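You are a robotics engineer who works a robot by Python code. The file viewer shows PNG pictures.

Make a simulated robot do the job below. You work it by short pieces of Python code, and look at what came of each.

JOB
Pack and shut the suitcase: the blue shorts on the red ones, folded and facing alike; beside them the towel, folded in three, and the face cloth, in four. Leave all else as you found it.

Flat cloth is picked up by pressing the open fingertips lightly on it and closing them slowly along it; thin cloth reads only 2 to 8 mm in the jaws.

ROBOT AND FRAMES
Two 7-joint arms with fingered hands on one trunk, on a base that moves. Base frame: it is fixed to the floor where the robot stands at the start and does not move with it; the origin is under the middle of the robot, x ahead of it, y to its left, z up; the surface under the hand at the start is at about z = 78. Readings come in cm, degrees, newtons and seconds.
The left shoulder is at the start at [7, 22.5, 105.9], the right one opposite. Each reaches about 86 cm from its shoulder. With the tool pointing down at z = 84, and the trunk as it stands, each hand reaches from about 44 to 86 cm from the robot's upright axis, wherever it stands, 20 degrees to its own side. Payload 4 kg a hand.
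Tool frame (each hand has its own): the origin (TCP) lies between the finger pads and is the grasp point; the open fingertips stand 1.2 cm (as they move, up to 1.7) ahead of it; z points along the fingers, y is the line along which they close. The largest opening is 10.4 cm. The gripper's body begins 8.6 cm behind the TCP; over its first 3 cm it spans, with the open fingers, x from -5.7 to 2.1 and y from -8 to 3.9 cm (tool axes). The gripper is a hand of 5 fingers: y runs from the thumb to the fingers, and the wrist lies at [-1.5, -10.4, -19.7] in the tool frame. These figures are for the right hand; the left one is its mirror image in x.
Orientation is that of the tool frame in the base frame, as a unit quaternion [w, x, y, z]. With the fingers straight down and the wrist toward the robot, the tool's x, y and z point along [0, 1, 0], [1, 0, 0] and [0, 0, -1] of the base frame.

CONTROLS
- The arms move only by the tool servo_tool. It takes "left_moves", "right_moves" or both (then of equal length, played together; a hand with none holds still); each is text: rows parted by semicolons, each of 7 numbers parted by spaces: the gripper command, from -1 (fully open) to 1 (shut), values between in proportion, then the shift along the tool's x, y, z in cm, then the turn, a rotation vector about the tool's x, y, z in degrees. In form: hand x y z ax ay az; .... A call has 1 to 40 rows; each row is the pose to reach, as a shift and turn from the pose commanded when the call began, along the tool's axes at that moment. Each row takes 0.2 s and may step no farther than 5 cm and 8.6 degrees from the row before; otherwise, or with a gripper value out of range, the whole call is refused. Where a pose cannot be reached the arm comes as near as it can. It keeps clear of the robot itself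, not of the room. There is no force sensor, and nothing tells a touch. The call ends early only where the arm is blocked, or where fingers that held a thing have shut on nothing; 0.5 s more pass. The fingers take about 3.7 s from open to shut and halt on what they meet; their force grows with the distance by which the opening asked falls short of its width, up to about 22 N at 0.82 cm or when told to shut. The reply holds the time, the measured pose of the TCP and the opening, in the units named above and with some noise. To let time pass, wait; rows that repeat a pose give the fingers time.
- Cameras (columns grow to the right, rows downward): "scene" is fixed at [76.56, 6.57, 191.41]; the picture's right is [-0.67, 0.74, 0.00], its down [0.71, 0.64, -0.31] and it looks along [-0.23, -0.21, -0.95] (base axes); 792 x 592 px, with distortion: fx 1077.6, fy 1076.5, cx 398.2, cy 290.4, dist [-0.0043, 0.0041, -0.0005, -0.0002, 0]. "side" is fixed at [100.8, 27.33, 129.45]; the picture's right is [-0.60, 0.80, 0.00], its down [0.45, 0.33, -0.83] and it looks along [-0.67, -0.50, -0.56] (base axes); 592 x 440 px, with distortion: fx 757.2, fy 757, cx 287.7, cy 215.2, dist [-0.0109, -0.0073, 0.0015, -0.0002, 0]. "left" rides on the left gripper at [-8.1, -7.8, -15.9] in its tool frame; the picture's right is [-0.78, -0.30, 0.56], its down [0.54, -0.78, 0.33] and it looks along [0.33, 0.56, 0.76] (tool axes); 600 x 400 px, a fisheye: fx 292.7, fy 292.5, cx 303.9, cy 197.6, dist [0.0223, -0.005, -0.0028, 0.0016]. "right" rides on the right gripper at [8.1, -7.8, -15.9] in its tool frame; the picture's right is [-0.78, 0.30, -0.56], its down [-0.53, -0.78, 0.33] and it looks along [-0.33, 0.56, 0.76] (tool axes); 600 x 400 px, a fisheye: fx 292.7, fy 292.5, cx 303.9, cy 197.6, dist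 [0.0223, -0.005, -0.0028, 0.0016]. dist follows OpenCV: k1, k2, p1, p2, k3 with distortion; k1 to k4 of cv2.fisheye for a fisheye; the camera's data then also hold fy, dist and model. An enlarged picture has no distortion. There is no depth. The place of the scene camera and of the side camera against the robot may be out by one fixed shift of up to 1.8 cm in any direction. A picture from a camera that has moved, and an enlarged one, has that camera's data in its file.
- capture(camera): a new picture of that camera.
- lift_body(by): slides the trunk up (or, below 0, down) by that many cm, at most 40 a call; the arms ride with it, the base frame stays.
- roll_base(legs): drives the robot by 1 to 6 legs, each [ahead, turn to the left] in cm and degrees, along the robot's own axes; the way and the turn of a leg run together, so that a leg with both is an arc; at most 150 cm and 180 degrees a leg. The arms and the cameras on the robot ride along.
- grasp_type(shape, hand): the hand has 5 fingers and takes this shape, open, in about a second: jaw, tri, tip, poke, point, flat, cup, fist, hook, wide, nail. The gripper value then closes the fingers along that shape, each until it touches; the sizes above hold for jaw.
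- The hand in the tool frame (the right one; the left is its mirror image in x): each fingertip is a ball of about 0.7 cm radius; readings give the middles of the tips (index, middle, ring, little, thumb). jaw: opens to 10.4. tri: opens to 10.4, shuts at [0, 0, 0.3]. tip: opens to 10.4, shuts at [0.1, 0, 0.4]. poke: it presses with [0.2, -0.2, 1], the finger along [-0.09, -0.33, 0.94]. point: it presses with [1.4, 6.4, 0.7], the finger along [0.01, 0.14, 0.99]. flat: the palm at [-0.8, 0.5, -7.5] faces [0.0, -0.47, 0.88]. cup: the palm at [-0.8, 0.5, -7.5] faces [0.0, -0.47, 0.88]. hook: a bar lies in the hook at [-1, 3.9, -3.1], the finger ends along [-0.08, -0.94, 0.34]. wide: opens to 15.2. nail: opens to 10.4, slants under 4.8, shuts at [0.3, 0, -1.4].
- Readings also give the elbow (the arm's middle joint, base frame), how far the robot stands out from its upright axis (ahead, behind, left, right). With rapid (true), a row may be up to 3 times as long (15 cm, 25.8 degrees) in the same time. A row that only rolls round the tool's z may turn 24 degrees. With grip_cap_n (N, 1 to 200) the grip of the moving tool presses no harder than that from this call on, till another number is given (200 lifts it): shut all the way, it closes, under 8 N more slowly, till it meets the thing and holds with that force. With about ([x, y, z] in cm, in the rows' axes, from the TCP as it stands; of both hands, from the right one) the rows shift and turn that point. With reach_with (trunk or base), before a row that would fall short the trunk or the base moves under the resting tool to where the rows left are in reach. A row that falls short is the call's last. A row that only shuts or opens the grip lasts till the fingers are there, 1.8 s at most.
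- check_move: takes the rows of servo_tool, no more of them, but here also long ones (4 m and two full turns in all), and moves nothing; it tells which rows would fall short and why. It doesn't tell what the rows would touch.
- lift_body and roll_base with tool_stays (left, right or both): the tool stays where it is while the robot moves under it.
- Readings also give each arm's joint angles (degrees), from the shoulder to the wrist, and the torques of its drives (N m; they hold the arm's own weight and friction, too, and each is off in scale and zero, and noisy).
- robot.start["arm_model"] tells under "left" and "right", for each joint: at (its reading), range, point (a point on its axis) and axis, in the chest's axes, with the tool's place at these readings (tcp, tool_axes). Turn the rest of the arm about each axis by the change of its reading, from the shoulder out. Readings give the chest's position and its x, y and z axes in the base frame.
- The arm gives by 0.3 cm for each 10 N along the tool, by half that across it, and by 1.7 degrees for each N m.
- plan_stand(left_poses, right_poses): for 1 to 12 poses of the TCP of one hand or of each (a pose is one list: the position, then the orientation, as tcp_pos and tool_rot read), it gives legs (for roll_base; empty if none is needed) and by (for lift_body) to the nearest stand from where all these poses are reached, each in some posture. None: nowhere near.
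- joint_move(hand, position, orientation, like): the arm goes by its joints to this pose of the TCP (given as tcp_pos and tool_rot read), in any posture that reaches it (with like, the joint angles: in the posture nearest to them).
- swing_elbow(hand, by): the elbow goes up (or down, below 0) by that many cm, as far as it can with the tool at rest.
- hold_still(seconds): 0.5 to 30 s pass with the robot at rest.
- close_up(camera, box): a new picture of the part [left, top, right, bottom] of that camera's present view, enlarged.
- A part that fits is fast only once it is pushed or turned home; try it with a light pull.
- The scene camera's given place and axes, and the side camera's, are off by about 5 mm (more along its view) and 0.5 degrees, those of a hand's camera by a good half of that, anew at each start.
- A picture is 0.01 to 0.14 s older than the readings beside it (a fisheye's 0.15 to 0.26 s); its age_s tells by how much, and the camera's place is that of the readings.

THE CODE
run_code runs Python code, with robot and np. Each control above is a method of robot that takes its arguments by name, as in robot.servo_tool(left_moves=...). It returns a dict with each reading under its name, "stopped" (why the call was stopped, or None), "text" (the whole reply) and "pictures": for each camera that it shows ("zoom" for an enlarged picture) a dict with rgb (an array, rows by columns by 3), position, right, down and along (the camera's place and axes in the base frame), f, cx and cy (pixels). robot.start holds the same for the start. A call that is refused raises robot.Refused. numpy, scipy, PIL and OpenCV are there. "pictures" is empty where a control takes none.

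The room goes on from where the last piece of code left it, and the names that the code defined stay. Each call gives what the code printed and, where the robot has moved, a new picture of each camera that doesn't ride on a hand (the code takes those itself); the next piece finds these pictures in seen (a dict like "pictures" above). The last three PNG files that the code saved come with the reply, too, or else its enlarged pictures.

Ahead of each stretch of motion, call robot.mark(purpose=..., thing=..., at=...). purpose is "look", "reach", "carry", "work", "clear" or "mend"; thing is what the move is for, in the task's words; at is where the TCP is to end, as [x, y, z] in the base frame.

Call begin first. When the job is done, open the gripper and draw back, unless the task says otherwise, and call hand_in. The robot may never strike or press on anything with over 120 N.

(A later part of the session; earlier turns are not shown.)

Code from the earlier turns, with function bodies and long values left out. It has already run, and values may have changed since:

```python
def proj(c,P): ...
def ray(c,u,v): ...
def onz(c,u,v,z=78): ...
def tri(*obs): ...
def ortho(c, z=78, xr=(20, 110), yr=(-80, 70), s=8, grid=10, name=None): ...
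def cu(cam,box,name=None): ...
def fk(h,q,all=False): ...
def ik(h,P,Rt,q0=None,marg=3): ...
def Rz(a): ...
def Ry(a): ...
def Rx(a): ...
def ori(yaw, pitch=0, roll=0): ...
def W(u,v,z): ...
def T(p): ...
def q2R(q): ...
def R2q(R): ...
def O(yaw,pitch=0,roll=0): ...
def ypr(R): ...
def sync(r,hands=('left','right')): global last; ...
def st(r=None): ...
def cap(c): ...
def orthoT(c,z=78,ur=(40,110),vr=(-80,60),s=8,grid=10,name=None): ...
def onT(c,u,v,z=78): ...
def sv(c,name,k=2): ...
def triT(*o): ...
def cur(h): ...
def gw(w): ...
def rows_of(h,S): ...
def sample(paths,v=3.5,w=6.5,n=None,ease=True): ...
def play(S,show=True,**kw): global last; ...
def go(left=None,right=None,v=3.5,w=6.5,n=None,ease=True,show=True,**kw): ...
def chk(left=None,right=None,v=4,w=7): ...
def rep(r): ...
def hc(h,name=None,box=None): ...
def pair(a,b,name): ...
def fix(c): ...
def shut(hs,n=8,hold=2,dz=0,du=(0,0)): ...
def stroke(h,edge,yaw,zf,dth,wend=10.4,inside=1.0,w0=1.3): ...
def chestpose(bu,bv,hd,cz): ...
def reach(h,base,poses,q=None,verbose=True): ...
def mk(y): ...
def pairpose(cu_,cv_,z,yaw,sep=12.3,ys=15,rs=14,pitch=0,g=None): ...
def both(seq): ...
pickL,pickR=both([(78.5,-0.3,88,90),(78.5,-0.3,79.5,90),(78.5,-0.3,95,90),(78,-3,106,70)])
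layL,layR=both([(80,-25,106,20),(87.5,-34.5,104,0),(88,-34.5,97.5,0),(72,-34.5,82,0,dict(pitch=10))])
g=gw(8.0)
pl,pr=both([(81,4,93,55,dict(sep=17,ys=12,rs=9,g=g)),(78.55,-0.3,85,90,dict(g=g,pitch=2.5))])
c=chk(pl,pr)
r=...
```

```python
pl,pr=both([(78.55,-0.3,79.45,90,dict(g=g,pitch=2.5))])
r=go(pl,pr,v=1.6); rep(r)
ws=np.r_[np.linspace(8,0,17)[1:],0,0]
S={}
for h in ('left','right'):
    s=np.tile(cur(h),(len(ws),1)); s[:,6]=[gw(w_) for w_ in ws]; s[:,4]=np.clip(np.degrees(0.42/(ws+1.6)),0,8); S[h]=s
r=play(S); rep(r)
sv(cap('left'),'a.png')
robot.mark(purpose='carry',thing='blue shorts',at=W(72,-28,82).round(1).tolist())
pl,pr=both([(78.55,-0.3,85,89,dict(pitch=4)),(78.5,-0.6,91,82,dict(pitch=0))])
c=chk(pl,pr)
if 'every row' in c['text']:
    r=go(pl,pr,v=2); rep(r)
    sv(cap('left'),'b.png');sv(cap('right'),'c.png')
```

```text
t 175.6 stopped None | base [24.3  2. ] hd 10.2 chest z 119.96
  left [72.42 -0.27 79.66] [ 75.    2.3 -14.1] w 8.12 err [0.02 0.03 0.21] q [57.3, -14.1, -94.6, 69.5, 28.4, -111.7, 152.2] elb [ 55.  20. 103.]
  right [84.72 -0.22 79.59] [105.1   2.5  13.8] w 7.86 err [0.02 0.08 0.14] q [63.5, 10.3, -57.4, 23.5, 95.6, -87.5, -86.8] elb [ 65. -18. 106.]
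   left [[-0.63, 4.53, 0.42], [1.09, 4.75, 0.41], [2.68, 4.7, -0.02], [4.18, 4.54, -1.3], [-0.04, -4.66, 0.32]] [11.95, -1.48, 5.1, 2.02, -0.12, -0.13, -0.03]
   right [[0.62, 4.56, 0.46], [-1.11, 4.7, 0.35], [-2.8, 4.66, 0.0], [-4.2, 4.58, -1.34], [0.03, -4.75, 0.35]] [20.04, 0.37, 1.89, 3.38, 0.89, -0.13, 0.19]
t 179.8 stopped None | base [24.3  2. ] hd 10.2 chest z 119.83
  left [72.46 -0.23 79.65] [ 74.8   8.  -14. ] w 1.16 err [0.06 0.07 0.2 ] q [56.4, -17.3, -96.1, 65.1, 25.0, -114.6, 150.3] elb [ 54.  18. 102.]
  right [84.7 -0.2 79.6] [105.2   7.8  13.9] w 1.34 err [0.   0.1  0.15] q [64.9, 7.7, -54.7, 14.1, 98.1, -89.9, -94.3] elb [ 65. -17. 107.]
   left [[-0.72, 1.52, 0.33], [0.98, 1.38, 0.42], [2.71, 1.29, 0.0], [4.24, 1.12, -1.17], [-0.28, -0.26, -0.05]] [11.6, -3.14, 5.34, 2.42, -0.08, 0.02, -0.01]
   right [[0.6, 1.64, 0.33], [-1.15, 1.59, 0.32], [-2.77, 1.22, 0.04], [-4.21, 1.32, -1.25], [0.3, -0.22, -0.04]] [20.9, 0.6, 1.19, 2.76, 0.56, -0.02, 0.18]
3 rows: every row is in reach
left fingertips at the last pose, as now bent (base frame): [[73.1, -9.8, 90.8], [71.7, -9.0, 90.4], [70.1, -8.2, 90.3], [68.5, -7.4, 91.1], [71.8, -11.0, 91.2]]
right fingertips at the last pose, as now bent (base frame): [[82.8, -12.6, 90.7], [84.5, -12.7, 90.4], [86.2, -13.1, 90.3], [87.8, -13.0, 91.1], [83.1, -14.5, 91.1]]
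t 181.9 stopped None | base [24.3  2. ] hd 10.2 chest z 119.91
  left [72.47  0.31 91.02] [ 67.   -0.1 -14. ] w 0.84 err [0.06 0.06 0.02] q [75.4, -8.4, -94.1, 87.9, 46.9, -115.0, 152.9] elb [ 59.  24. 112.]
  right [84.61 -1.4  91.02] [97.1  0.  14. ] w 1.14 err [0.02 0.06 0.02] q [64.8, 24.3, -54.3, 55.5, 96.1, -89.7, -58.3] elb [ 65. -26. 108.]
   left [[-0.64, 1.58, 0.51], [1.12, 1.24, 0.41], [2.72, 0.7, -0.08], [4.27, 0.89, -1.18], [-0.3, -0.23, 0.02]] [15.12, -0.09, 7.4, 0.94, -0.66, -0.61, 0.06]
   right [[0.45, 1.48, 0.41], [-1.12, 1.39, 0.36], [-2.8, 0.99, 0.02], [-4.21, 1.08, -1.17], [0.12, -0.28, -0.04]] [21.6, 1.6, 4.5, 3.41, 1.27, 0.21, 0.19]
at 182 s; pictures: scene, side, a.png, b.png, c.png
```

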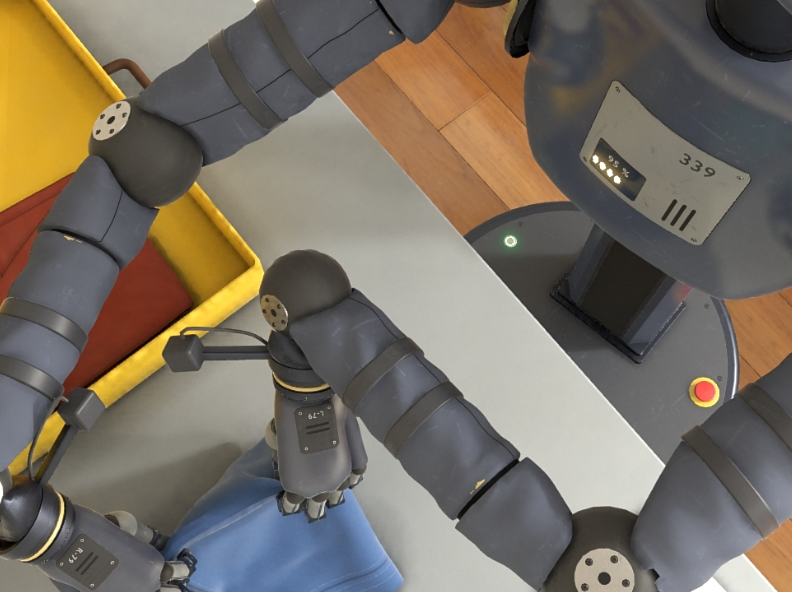

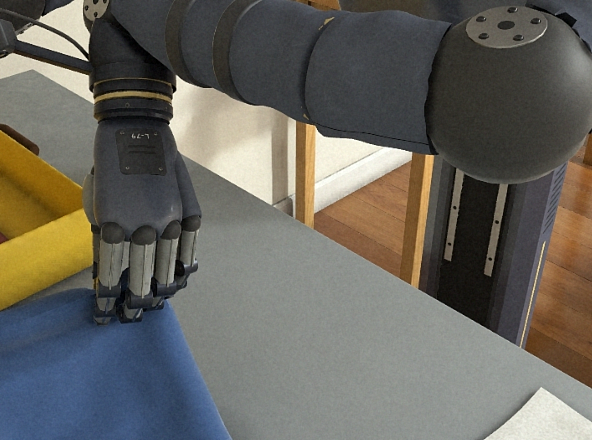

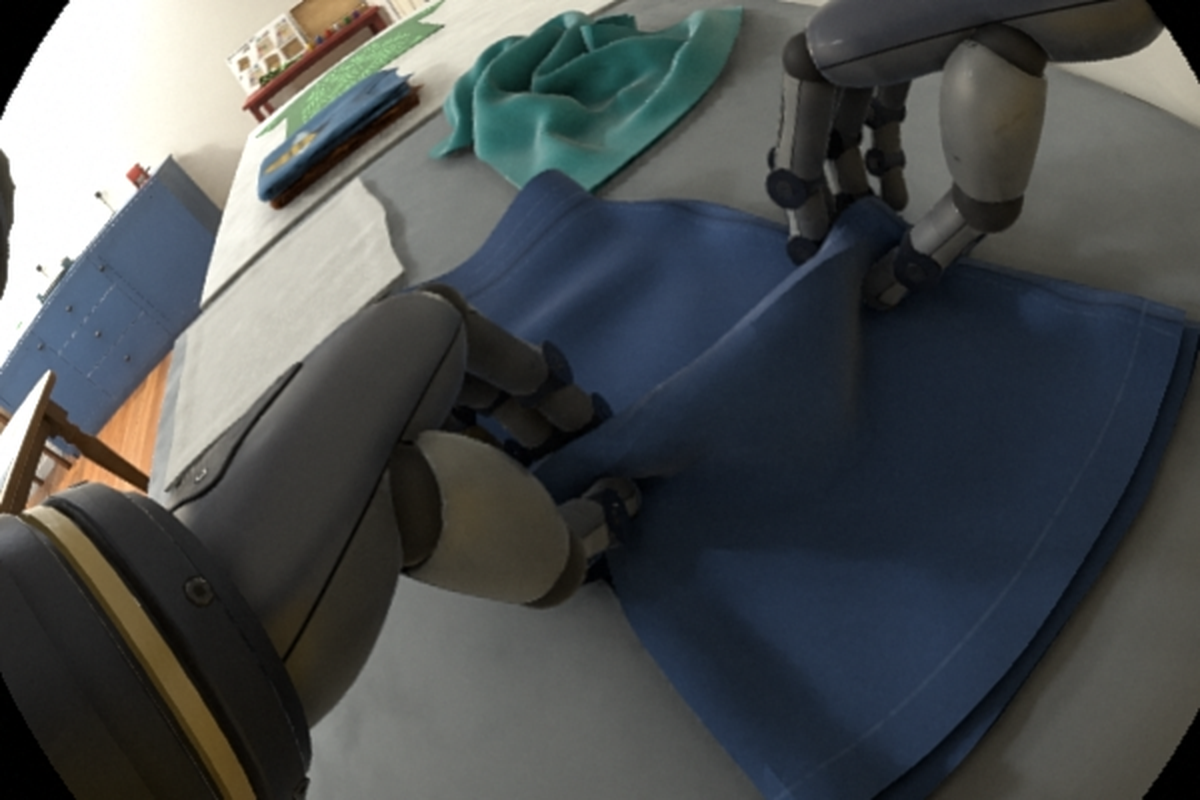

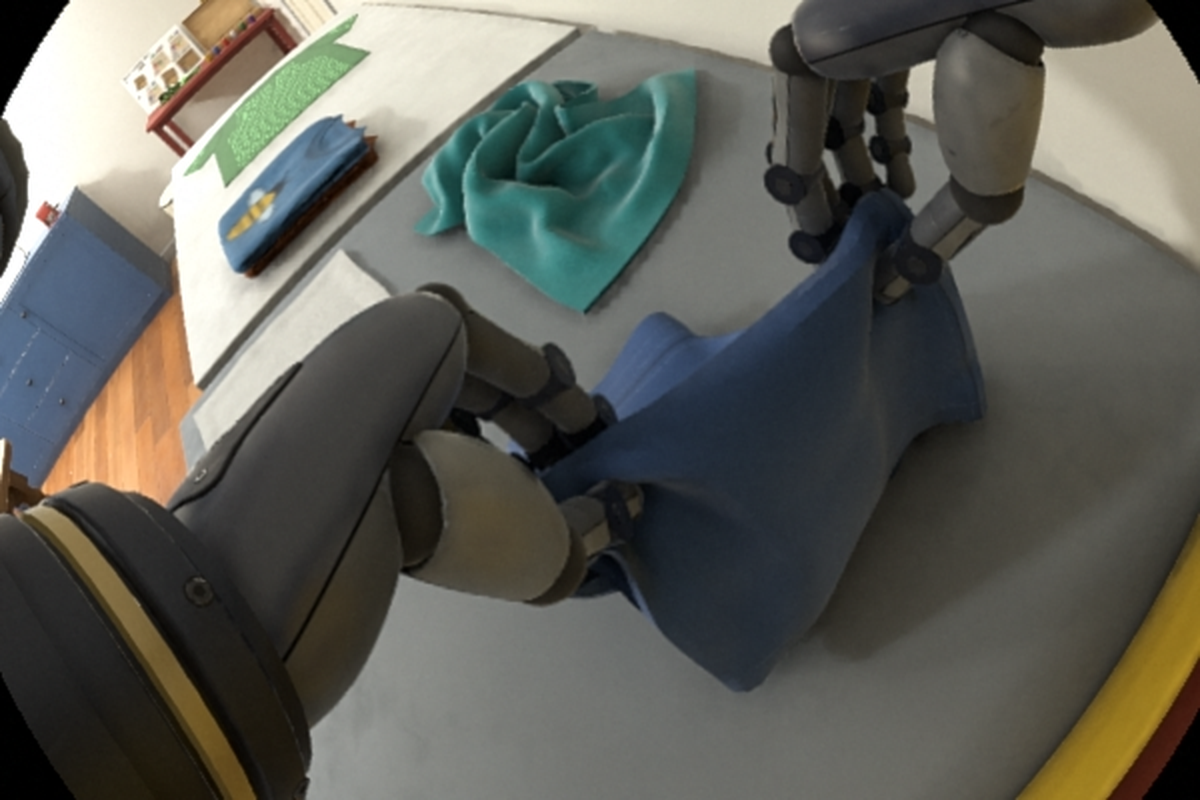

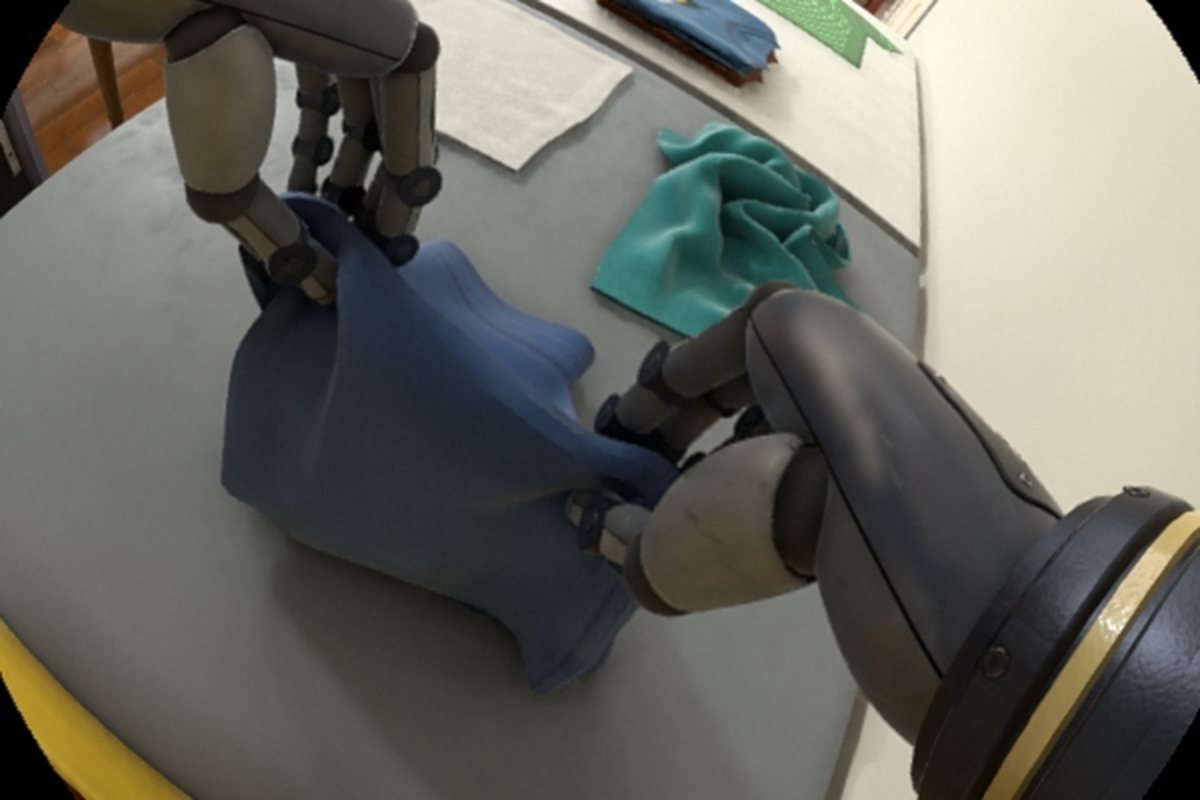

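```python
pl,pr=both([(78.5,-1.5,99,68,dict(sep=12.8)),(79,-5,106,28,dict(sep=13.0))])
c=chk(pl,pr)
if 'every row' in c['text']:
    r=go(pl,pr,v=2.6,w=6.5,show=False)
    r=robot.roll_base(legs=[[0,-22]]); sync(r); st()
    pl,pr=both([(82,-32,105.5,2,dict(sep=13.0)),(87.5,-34.6,101.5,0,dict(sep=13.0))])
    c=chk(pl,pr)
    if 'every row' in c['text']:
        r=go(pl,pr,v=2.4); rep(r)
sv(cap('left'),'b.png');sv(cap('right'),'c.png')
```

```text
8 rows: every row is in reach
left fingertips at the last pose, as now bent (base frame): [[76.8, -11.3, 105.7], [76.4, -9.6, 105.3], [75.7, -8.0, 105.4], [75.8, -6.2, 106.1], [75.1, -11.0, 106.1]]
right fingertips at the last pose, as now bent (base frame): [[80.4, -21.7, 105.7], [81.3, -23.0, 105.4], [81.9, -24.7, 105.3], [82.9, -26.0, 106.1], [79.2, -23.0, 106.0]]
t 187.2 stopped None | base [24.1  2.2] hd -12.3 chest z 119.75
  left [ 71.76 -19.05 105.99] [ -9.6   0.1 -14.1] w 0.72 err [0. 0. 0.] q [98.1, 10.8, -89.5, 103.2, 59.6, -82.1, 102.7] elb [ 68.  19. 124.]
  right [ 72.97 -31.83 105.99] [20.6  0.1 14.1] w 0.88 err [0. 0. 0.] q [64.9, 55.6, -46.6, 100.4, 88.2, -75.6, 9.6] elb [ 39. -51. 113.]
5 rows: every row is in reach
left fingertips at the last pose, as now bent (base frame): [[83.3, -42.3, 101.2], [83.7, -40.5, 100.9], [83.9, -38.7, 101.0], [84.8, -37.1, 101.6], [81.8, -41.4, 101.7]]
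right fingertips at the last pose, as now bent (base frame): [[81.7, -52.7, 101.4], [81.9, -54.6, 100.9], [81.6, -56.2, 100.8], [81.8, -58.0, 101.7], [80.1, -53.7, 101.6]]
t 190.2 stopped None | base [24.1  2.2] hd -12.3 chest z 119.8
  left [ 87.44 -28.16 101.48] [-15.   -0.3 -13.9] w 0.72 err [-0.06 -0.06 -0.02] q [89.8, -8.2, -88.2, 48.5, 63.3, -60.6, 65.3] elb [ 66.   9. 120.]
  right [ 87.54 -40.99 101.44] [15.2  0.1 14. ] w 0.88 err [ 0.04  0.11 -0.06] q [74.2, 34.6, -48.5, 49.6, 83.0, -73.8, -17.3] elb [ 49. -45. 114.]
   left [[-0.79, 1.49, 0.54], [1.13, 1.14, 0.45], [2.73, 0.7, -0.07], [4.34, 0.81, -1.16], [-0.65, -0.21, -0.08]] [20.0, 4.31, 5.82, -0.56, -0.99, 0.05, -0.02]
   right [[0.82, 1.62, 0.35], [-1.19, 1.43, 0.41], [-2.68, 0.99, 0.18], [-4.23, 1.04, -1.27], [0.13, -0.17, 0.01]] [22.2, 4.92, 4.29, 3.25, -0.24, 0.64, 0.15]
at 190 s; pictures: scene, side, b.png, c.png
```

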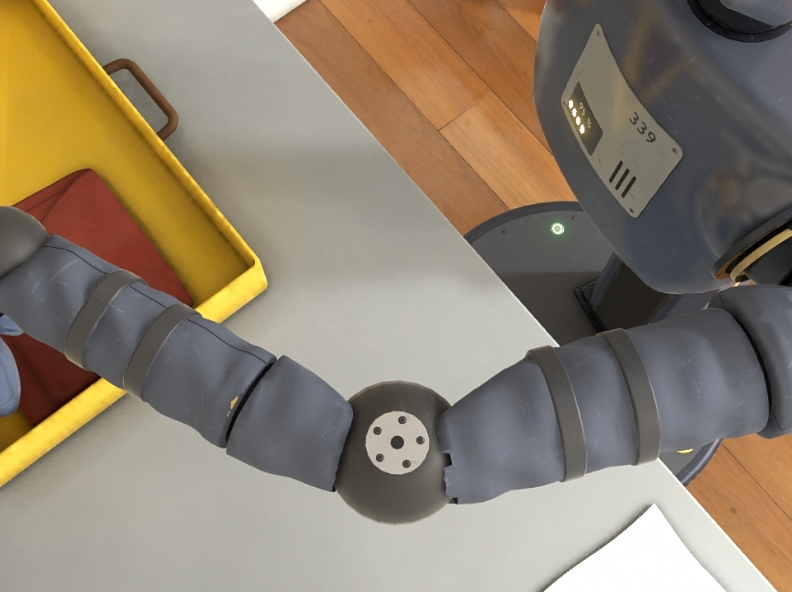

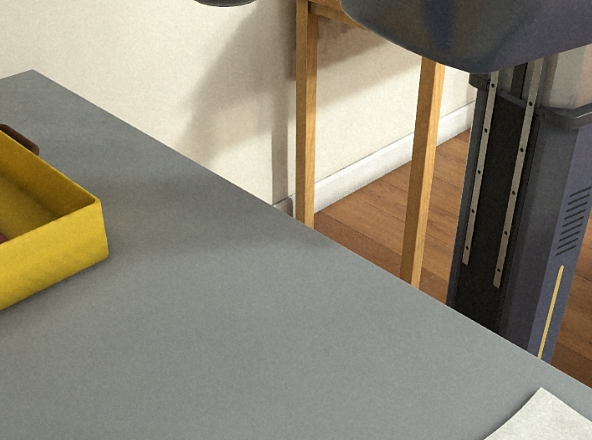

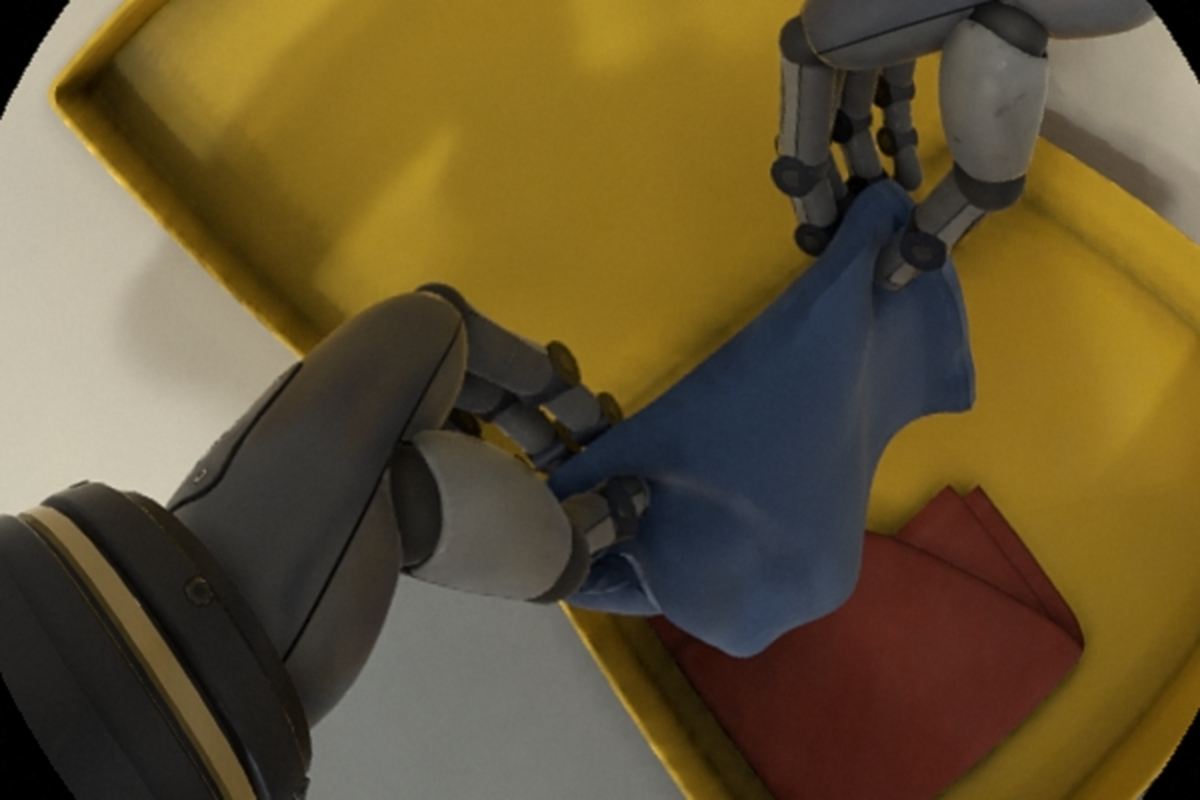

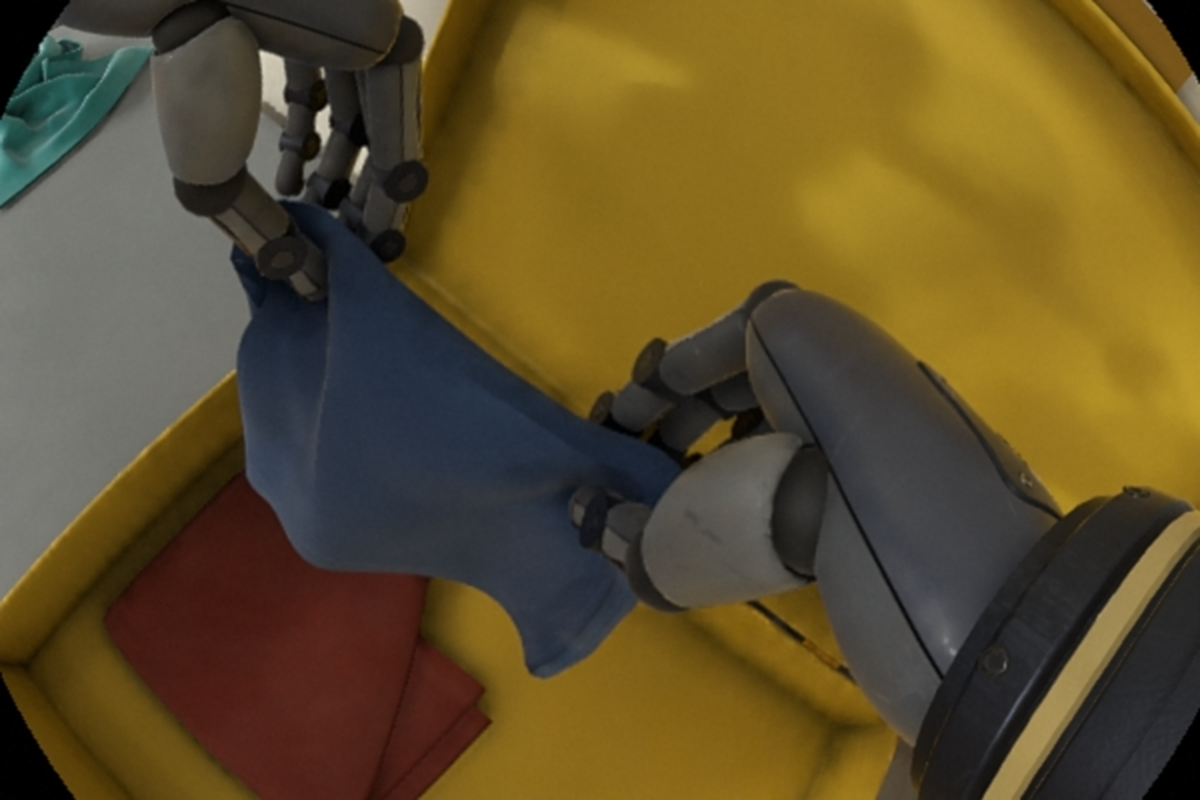

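```python
La=cap('left');Ra=cap('right')
print(triT((La,742/2,657/2),(Ra,322/2,567/2)),triT((La,972/2,408/2),(Ra,535/2,676/2)),triT((La,850/2,597/2),(Ra,440/2,578/2)),triT((La,660/2,612/2),(Ra,247/2,475/2)))
cu('scene',[0,280,90,440],'a.png');
```

```text
(array([ 85.89, -23.73,  44.73]), array([1.66, 1.66])) (array([ 83.73, -44.66,  89.74]), array([0.17, 0.17])) (array([ 84.21, -35.95,  79.77]), array([2.81, 2.81])) (array([ 83.3 , -27.53,  94.35]), array([2.45, 2.45]))
at 190 s; pictures: a.png
```

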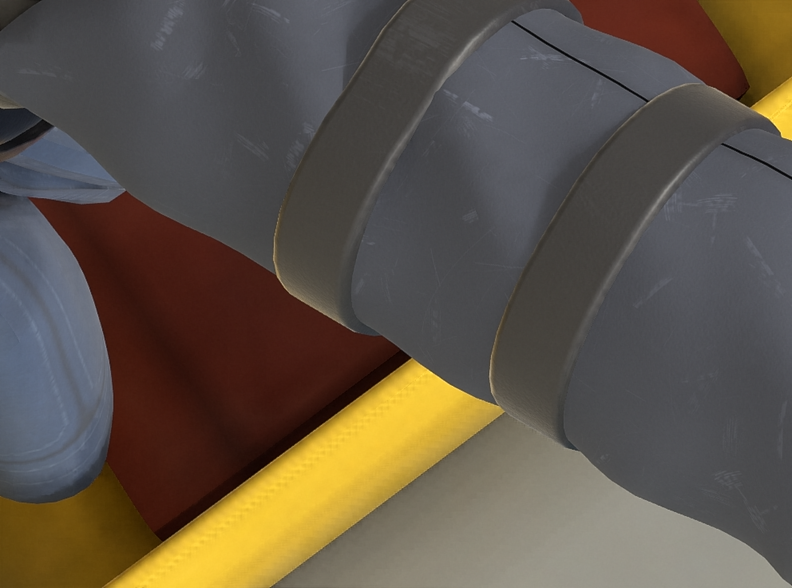

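```python
k=dict(sep=13.0)
pl,pr=both([(89.8,-34.6,97.5,0,dict(k,pitch=14)),(87.5,-34.6,92.6,0,dict(k,pitch=20)),(80,-34.6,90.4,0,dict(k,pitch=20)),(75,-34.6,86.8,0,dict(k,pitch=17)),(72.3,-34.6,83.6,0,dict(k,pitch=12,rs=11,ys=19))])
c=chk(pl,pr)
if 'every row' in c['text']:
    r=go(pl,pr,v=1.6); rep(r)
La=cap('left');Ra=cap('right');sv(La,'b.png');sv(Ra,'c.png')
```

```text
8 rows: every row is in reach
left fingertips at the last pose, as now bent (base frame): [[68.2, -40.1, 83.6], [68.8, -38.3, 83.3], [69.1, -36.6, 83.4], [69.9, -35.0, 84.1], [66.8, -39.1, 83.7]]
right fingertips at the last pose, as now bent (base frame): [[66.6, -50.4, 83.7], [67.0, -52.2, 83.4], [66.8, -53.9, 83.3], [66.9, -55.6, 84.2], [65.1, -51.4, 83.6]]
t 195.2 stopped None | base [24.1  2.2] hd -12.3 chest z 119.76
  left [ 72.32 -28.11  83.69] [-19.   12.2 -11.3] w 0.6 err [ 0.02 -0.01  0.09] q [61.7, -3.3, -93.0, 80.3, 12.6, -69.1, 94.1] elb [ 63.  12. 104.]
  right [ 72.44 -41.04  83.59] [18.9 12.4 10.9] w 0.86 err [ 0.14  0.06 -0.01] q [26.9, 58.5, -36.3, 87.4, 94.2, -41.3, -29.0] elb [ 30. -51. 104.]
   left [[-0.79, 1.49, 0.54], [1.13, 1.14, 0.45], [2.73, 0.7, -0.07], [4.34, 0.81, -1.16], [-0.56, -0.13, 0.06]] [14.77, 0.62, 6.69, 2.51, -0.84, -0.39, -0.1]
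   right [[0.85, 1.62, 0.46], [-1.1, 1.5, 0.41], [-2.68, 0.99, 0.18], [-4.23, 1.04, -1.27], [0.13, -0.17, 0.01]] [13.4, 12.92, 5.92, 1.95, -0.05, 0.6, 0.14]
at 195 s; pictures: scene, side, b.png, c.png
```

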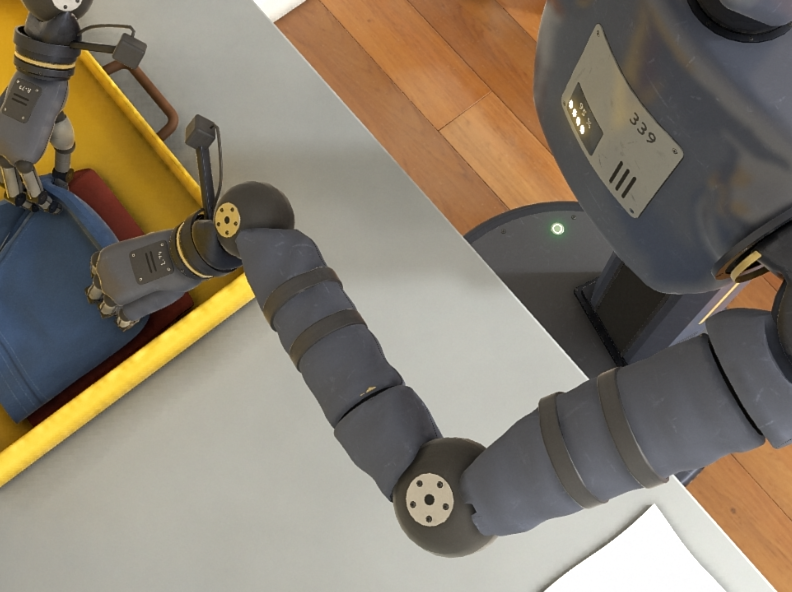

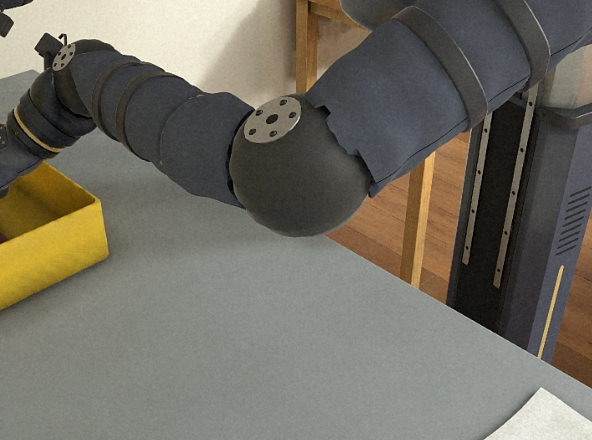

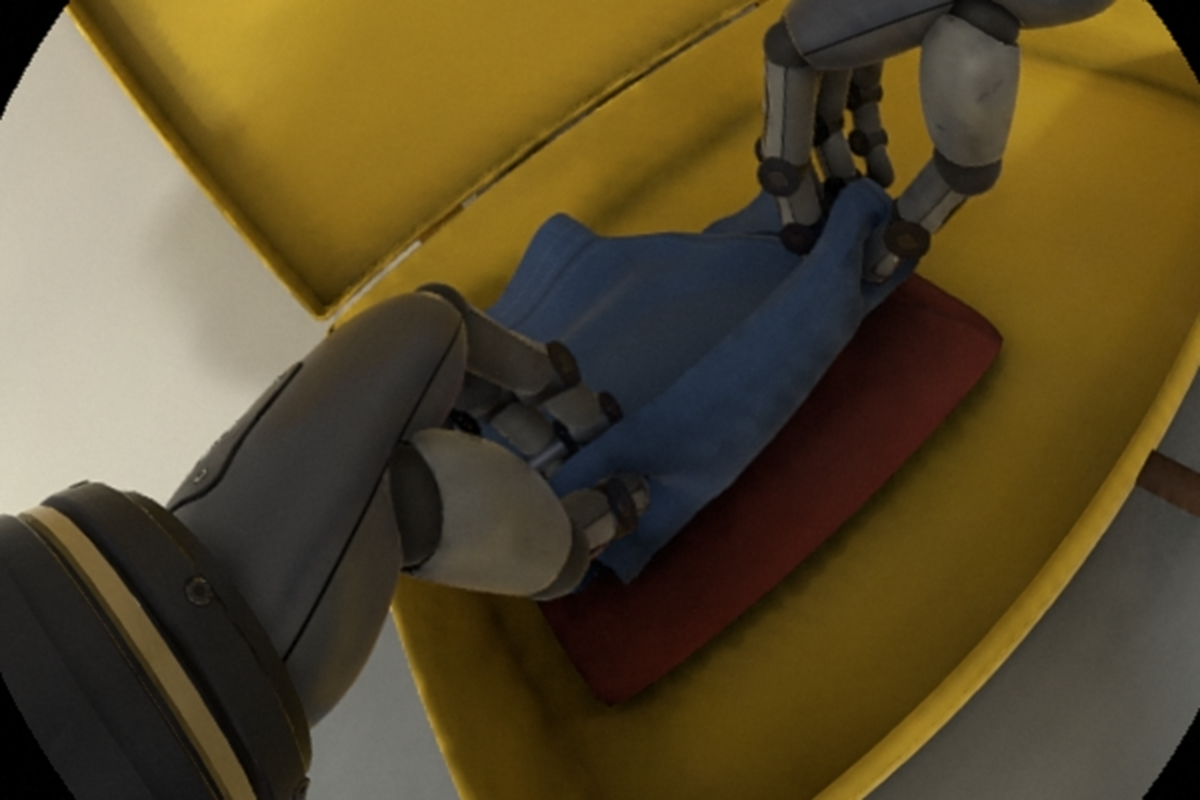

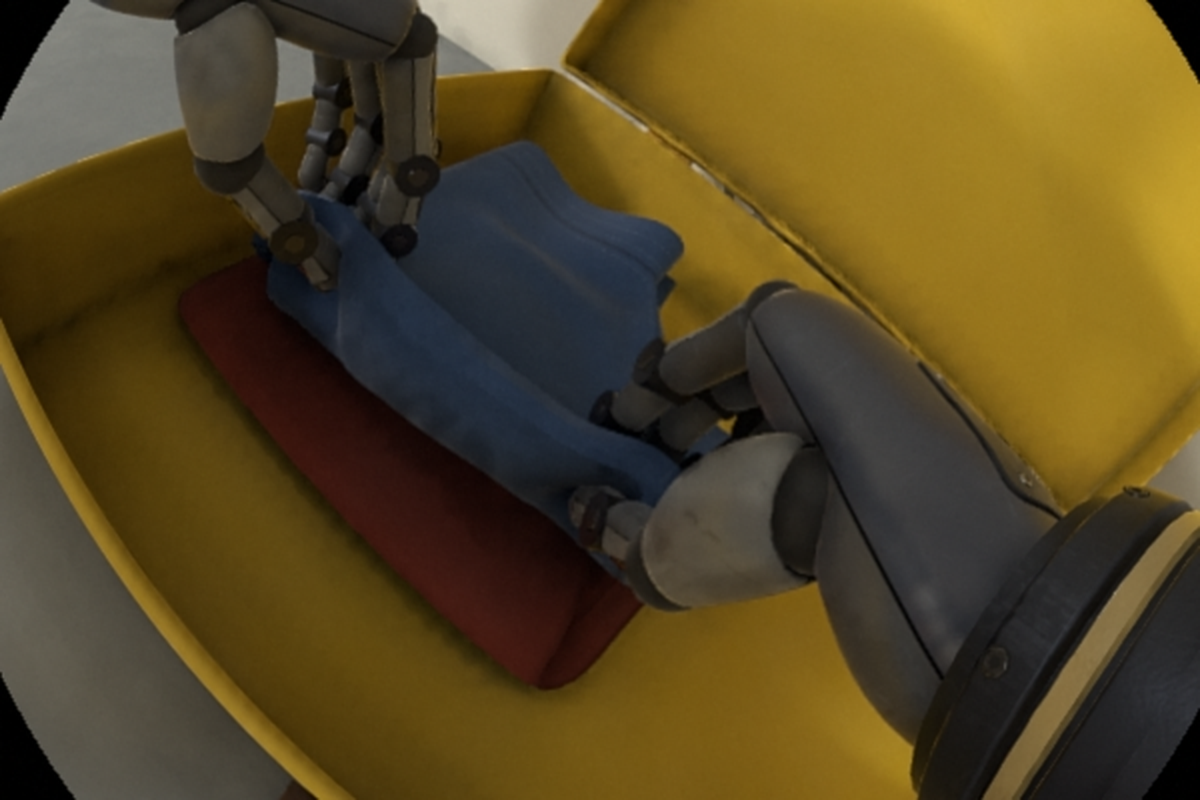

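```python
k=dict(sep=13.0,rs=10,ys=20)
pl,pr=both([(71.2,-34.3,82.6,0,dict(k,pitch=12))])
r=go(pl,pr,v=1.0,show=False)
robot.mark(purpose='clear',thing='blue shorts',at=W(66,-22,98).round(1).tolist())
pl,pr=both([(70.4,-34.3,82.6,0,dict(k,pitch=10,g=gw(2.6))),(68.6,-34.3,83.0,0,dict(k,pitch=5,g=gw(2.8))),(67.2,-34.3,85.8,0,dict(k,pitch=3,g=gw(3.0))),(66,-34.3,91,0,dict(k,pitch=0,sep=15,g=gw(3.5))),(65,-33,97,0,dict(pitch=0,sep=24,ys=8,rs=3,g=gw(4.5)))])
c=chk(pl,pr)
if 'every row' in c['text']:
    r=go(pl,pr,v=1.8)
La=cu('left',[250,0,600,330],'b.png');Ra=cu('right',[20,0,370,330],'c.png')
orthoT(Ra,z=81.5,ur=(58,100),vr=(-55,-15),s=18,grid=5,name='a.png');
```

```text
11 rows: every row is in reach
left fingertips at the last pose, as now bent (base frame): [[62.3, -31.8, 96.6], [62.5, -29.8, 96.7], [62.4, -28.1, 97.0], [63.1, -26.6, 98.0], [60.8, -31.0, 97.1]]
right fingertips at the last pose, as now bent (base frame): [[59.1, -53.4, 96.6], [59.0, -55.3, 96.5], [58.4, -56.9, 96.8], [58.4, -58.5, 98.0], [57.3, -54.1, 97.1]]
t 200.5 stopped None | base [24.1  2.2] hd -12.3 chest z 119.69
  left [ 65.03 -20.96  97.03] [-8.   0.  -2.9] w 4.36 err [0.03 0.04 0.03] q [82.2, -3.0, -88.8, 101.0, 46.1, -101.1, 104.5] elb [ 67.  12. 115.]
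  right [ 65.03 -44.92  97.05] [ 8.1 -0.1  3. ] w 4.36 err [0.03 0.08 0.05] q [35.8, 80.0, -35.5, 110.6, 81.3, -56.5, 7.1] elb [ 24. -54. 115.]
at 200 s; pictures: scene, side, b.png, c.png, a.png
```

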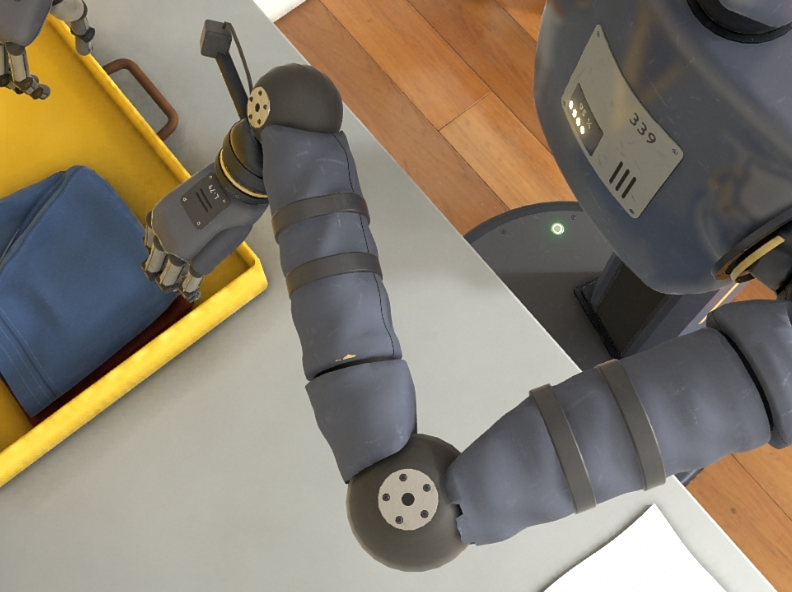

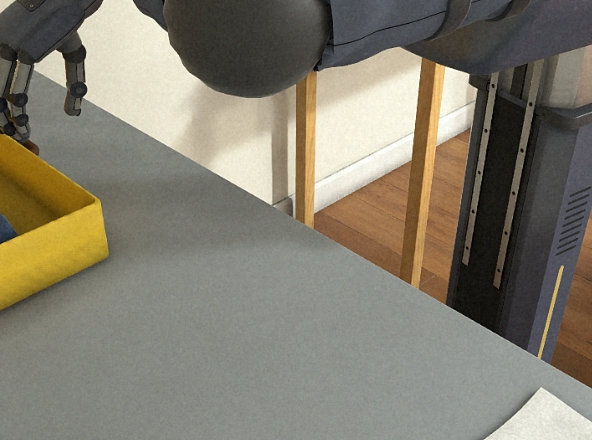

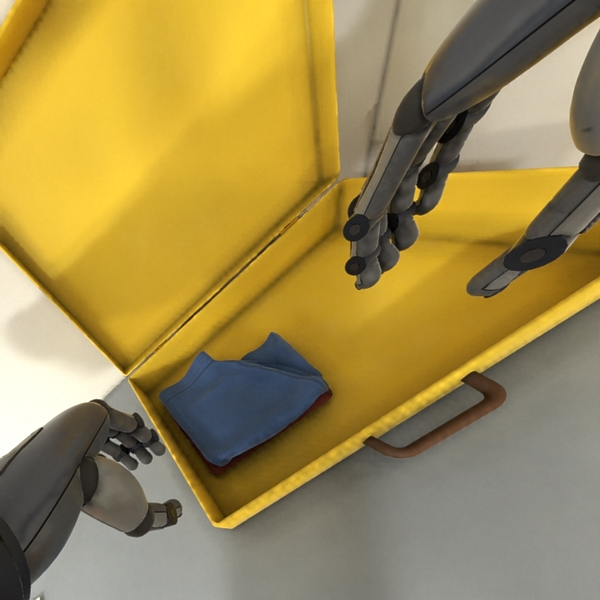

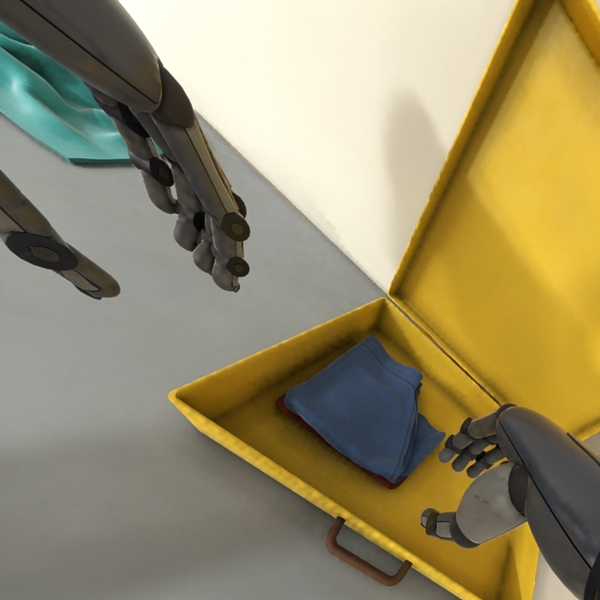

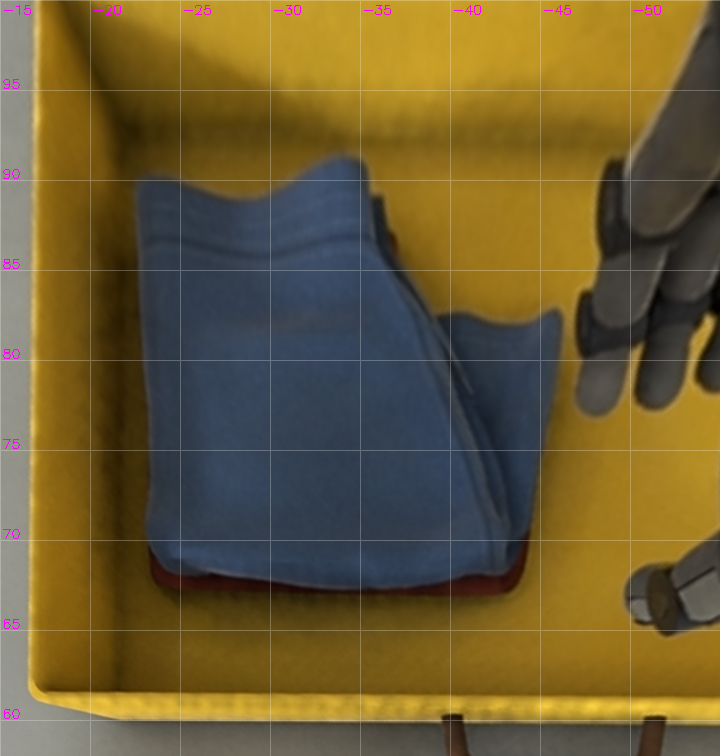

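```python
robot.mark(purpose='reach',thing='towel',at=W(81,20,80).round(1).tolist())
r=robot.roll_base(legs=[[0,22]]); sync(r); st()
g=gw(4.0)
pl=[(83,29,99,35,5,0,g)]
pr=[(72,6,93,25,0,0,g)]
c=chk(pl,pr)
if 'every row' in c['text']:
    r=go(pl,pr,v=3.8)
LT=cap('left');RT_=cap('right');sv(LT,'b.png');sv(RT_,'c.png')
```

```text
t 202.2 stopped None | base [24.2  1.9] hd 9.7 chest z 119.69
  left [70.56 -4.06 97.04] [14.1  0.  -2.9] w 4.38 err [0. 0. 0.] q [82.1, -3.0, -88.7, 101.1, 46.0, -101.1, 104.5] elb [ 60.  27. 115.]
  right [ 79.58 -26.28  97.03] [30.1 -0.2  3.1] w 4.36 err [0. 0. 0.] q [35.8, 79.9, -35.5, 110.5, 81.4, -56.6, 7.0] elb [ 46. -50. 115.]
9 rows: every row is in reach
left fingertips at the last pose, as now bent (base frame): [[89.3, 17.0, 98.9], [88.6, 18.5, 98.9], [87.9, 19.9, 99.3], [87.3, 21.4, 100.5], [83.8, 14.9, 98.4]]
right fingertips at the last pose, as now bent (base frame): [[74.7, -3.5, 92.6], [75.2, -5.1, 92.6], [75.7, -6.6, 93.0], [76.4, -8.1, 94.2], [69.2, -5.7, 92.7]]
t 205.0 stopped None | base [24.2  1.9] hd 9.7 chest z 119.7
  left [83.03 29.07 98.99] [35.   5.1  0.1] w 4.02 err [ 0.03  0.07 -0.01] q [85.7, 35.3, -87.8, 98.3, 44.5, -89.2, 88.6] elb [ 52.  47. 118.]
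  right [71.98  6.12 92.99] [25.2  0.   0.2] w 4.08 err [-0.02  0.12 -0.01] q [49.3, 26.5, -59.6, 121.0, 29.3, -94.6, 54.3] elb [ 60. -28. 101.]
at 205 s; pictures: scene, side, b.png, c.png
```

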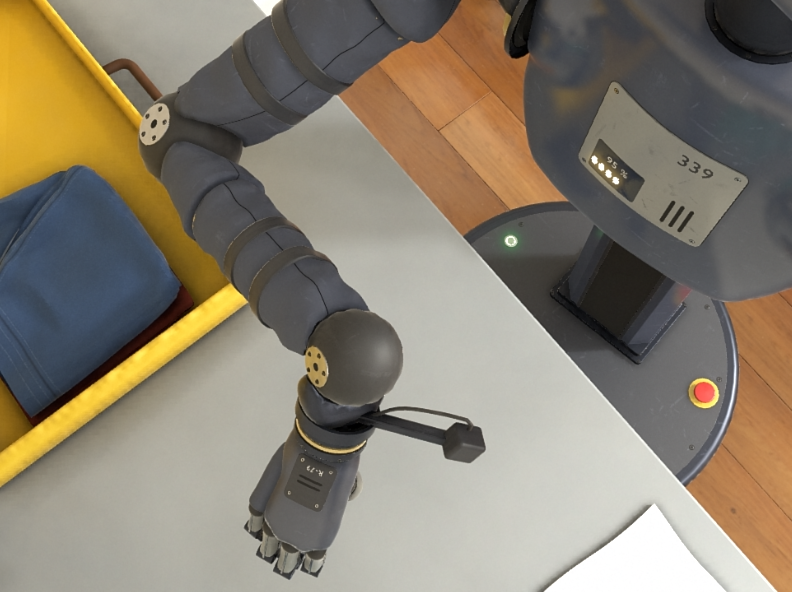

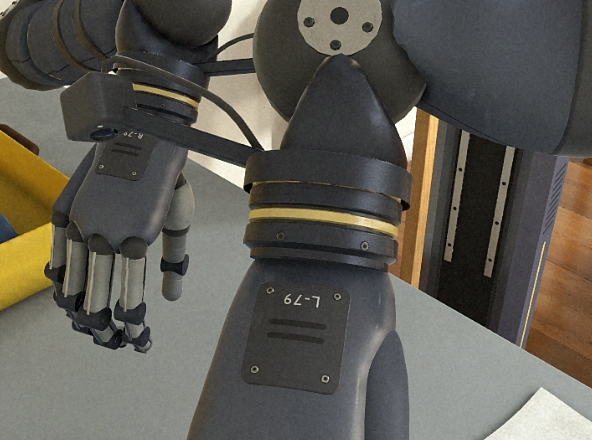

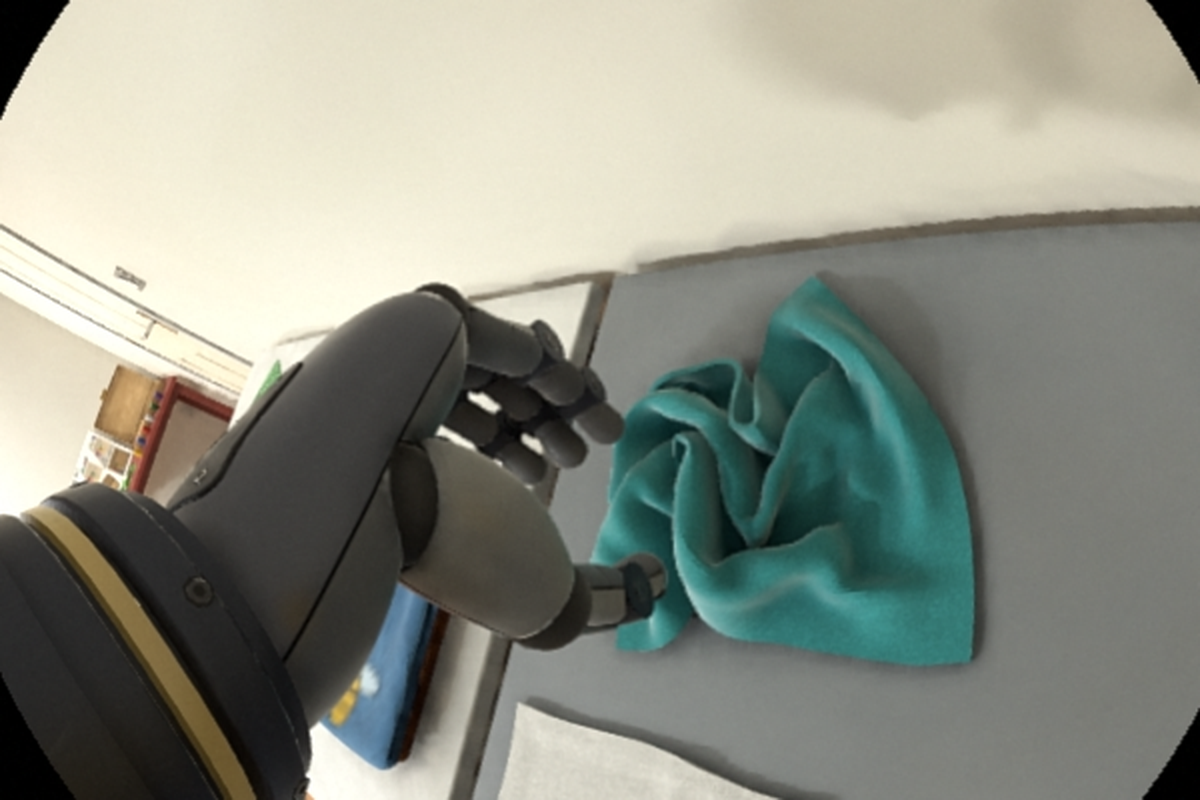

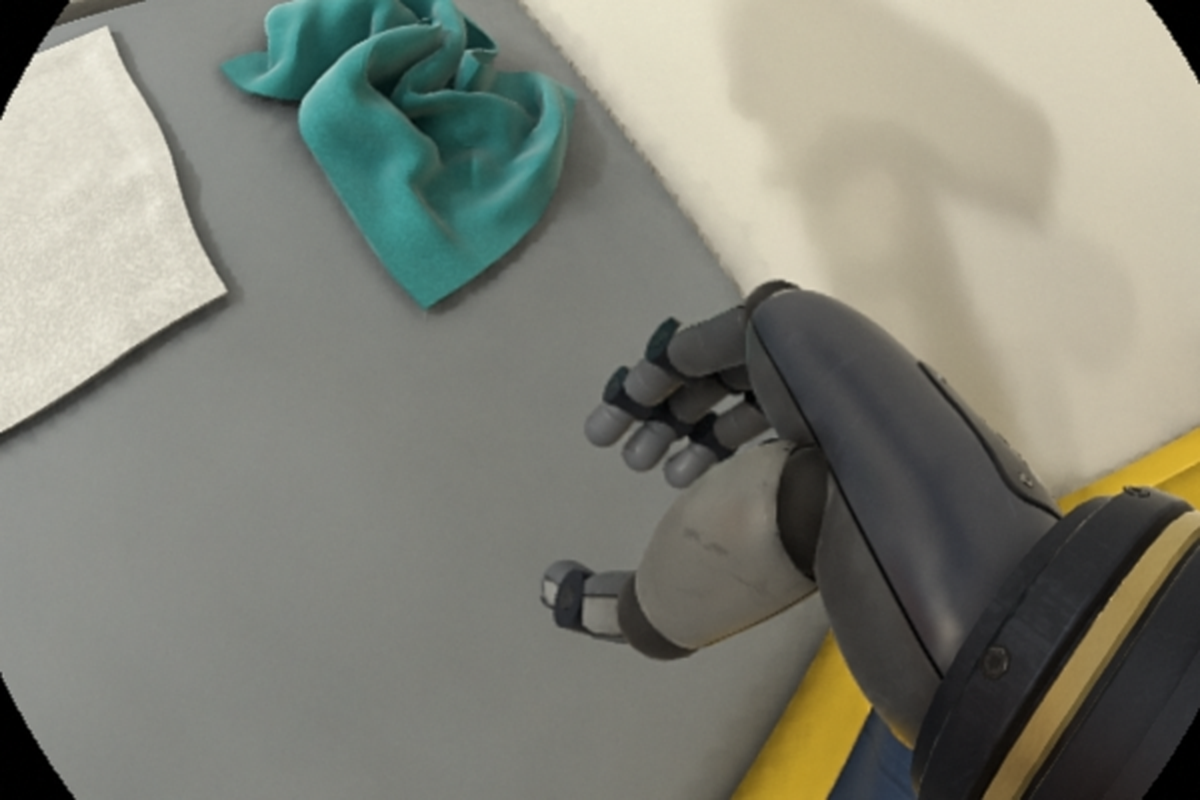

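```python
zl=cu('left',[290,130,500,340],'a.png'); zr=cu('right',[105,0,295,170],'b.png')
print('C1',triT((LT,971/2,661/2),(RT_,427/2,308/2)))
print('C2',triT((LT,814/2,274/2),(RT_,578/2,100/2)))
print('C3',triT((LT,617/2,649/2),(RT_,219/2,67/2)))
print('face',triT((LT,519/2,702/2),(RT_,107/2,26/2)))
orthoT(zl,z=80,ur=(72,110),vr=(14,52),s=22,grid=5,name='c.png');
```

```text
C1 (array([79.7 , 18.47, 78.28]), array([0.21, 0.21]))
C2 (array([107.18,  32.1 ,  76.97]), array([0.21, 0.21]))
C3 (array([75.93, 42.26, 78.22]), array([0.16, 0.16]))
face (array([69.19, 49.85, 78.7 ]), array([0.19, 0.19]))
at 205 s; pictures: a.png, b.png, c.png
```

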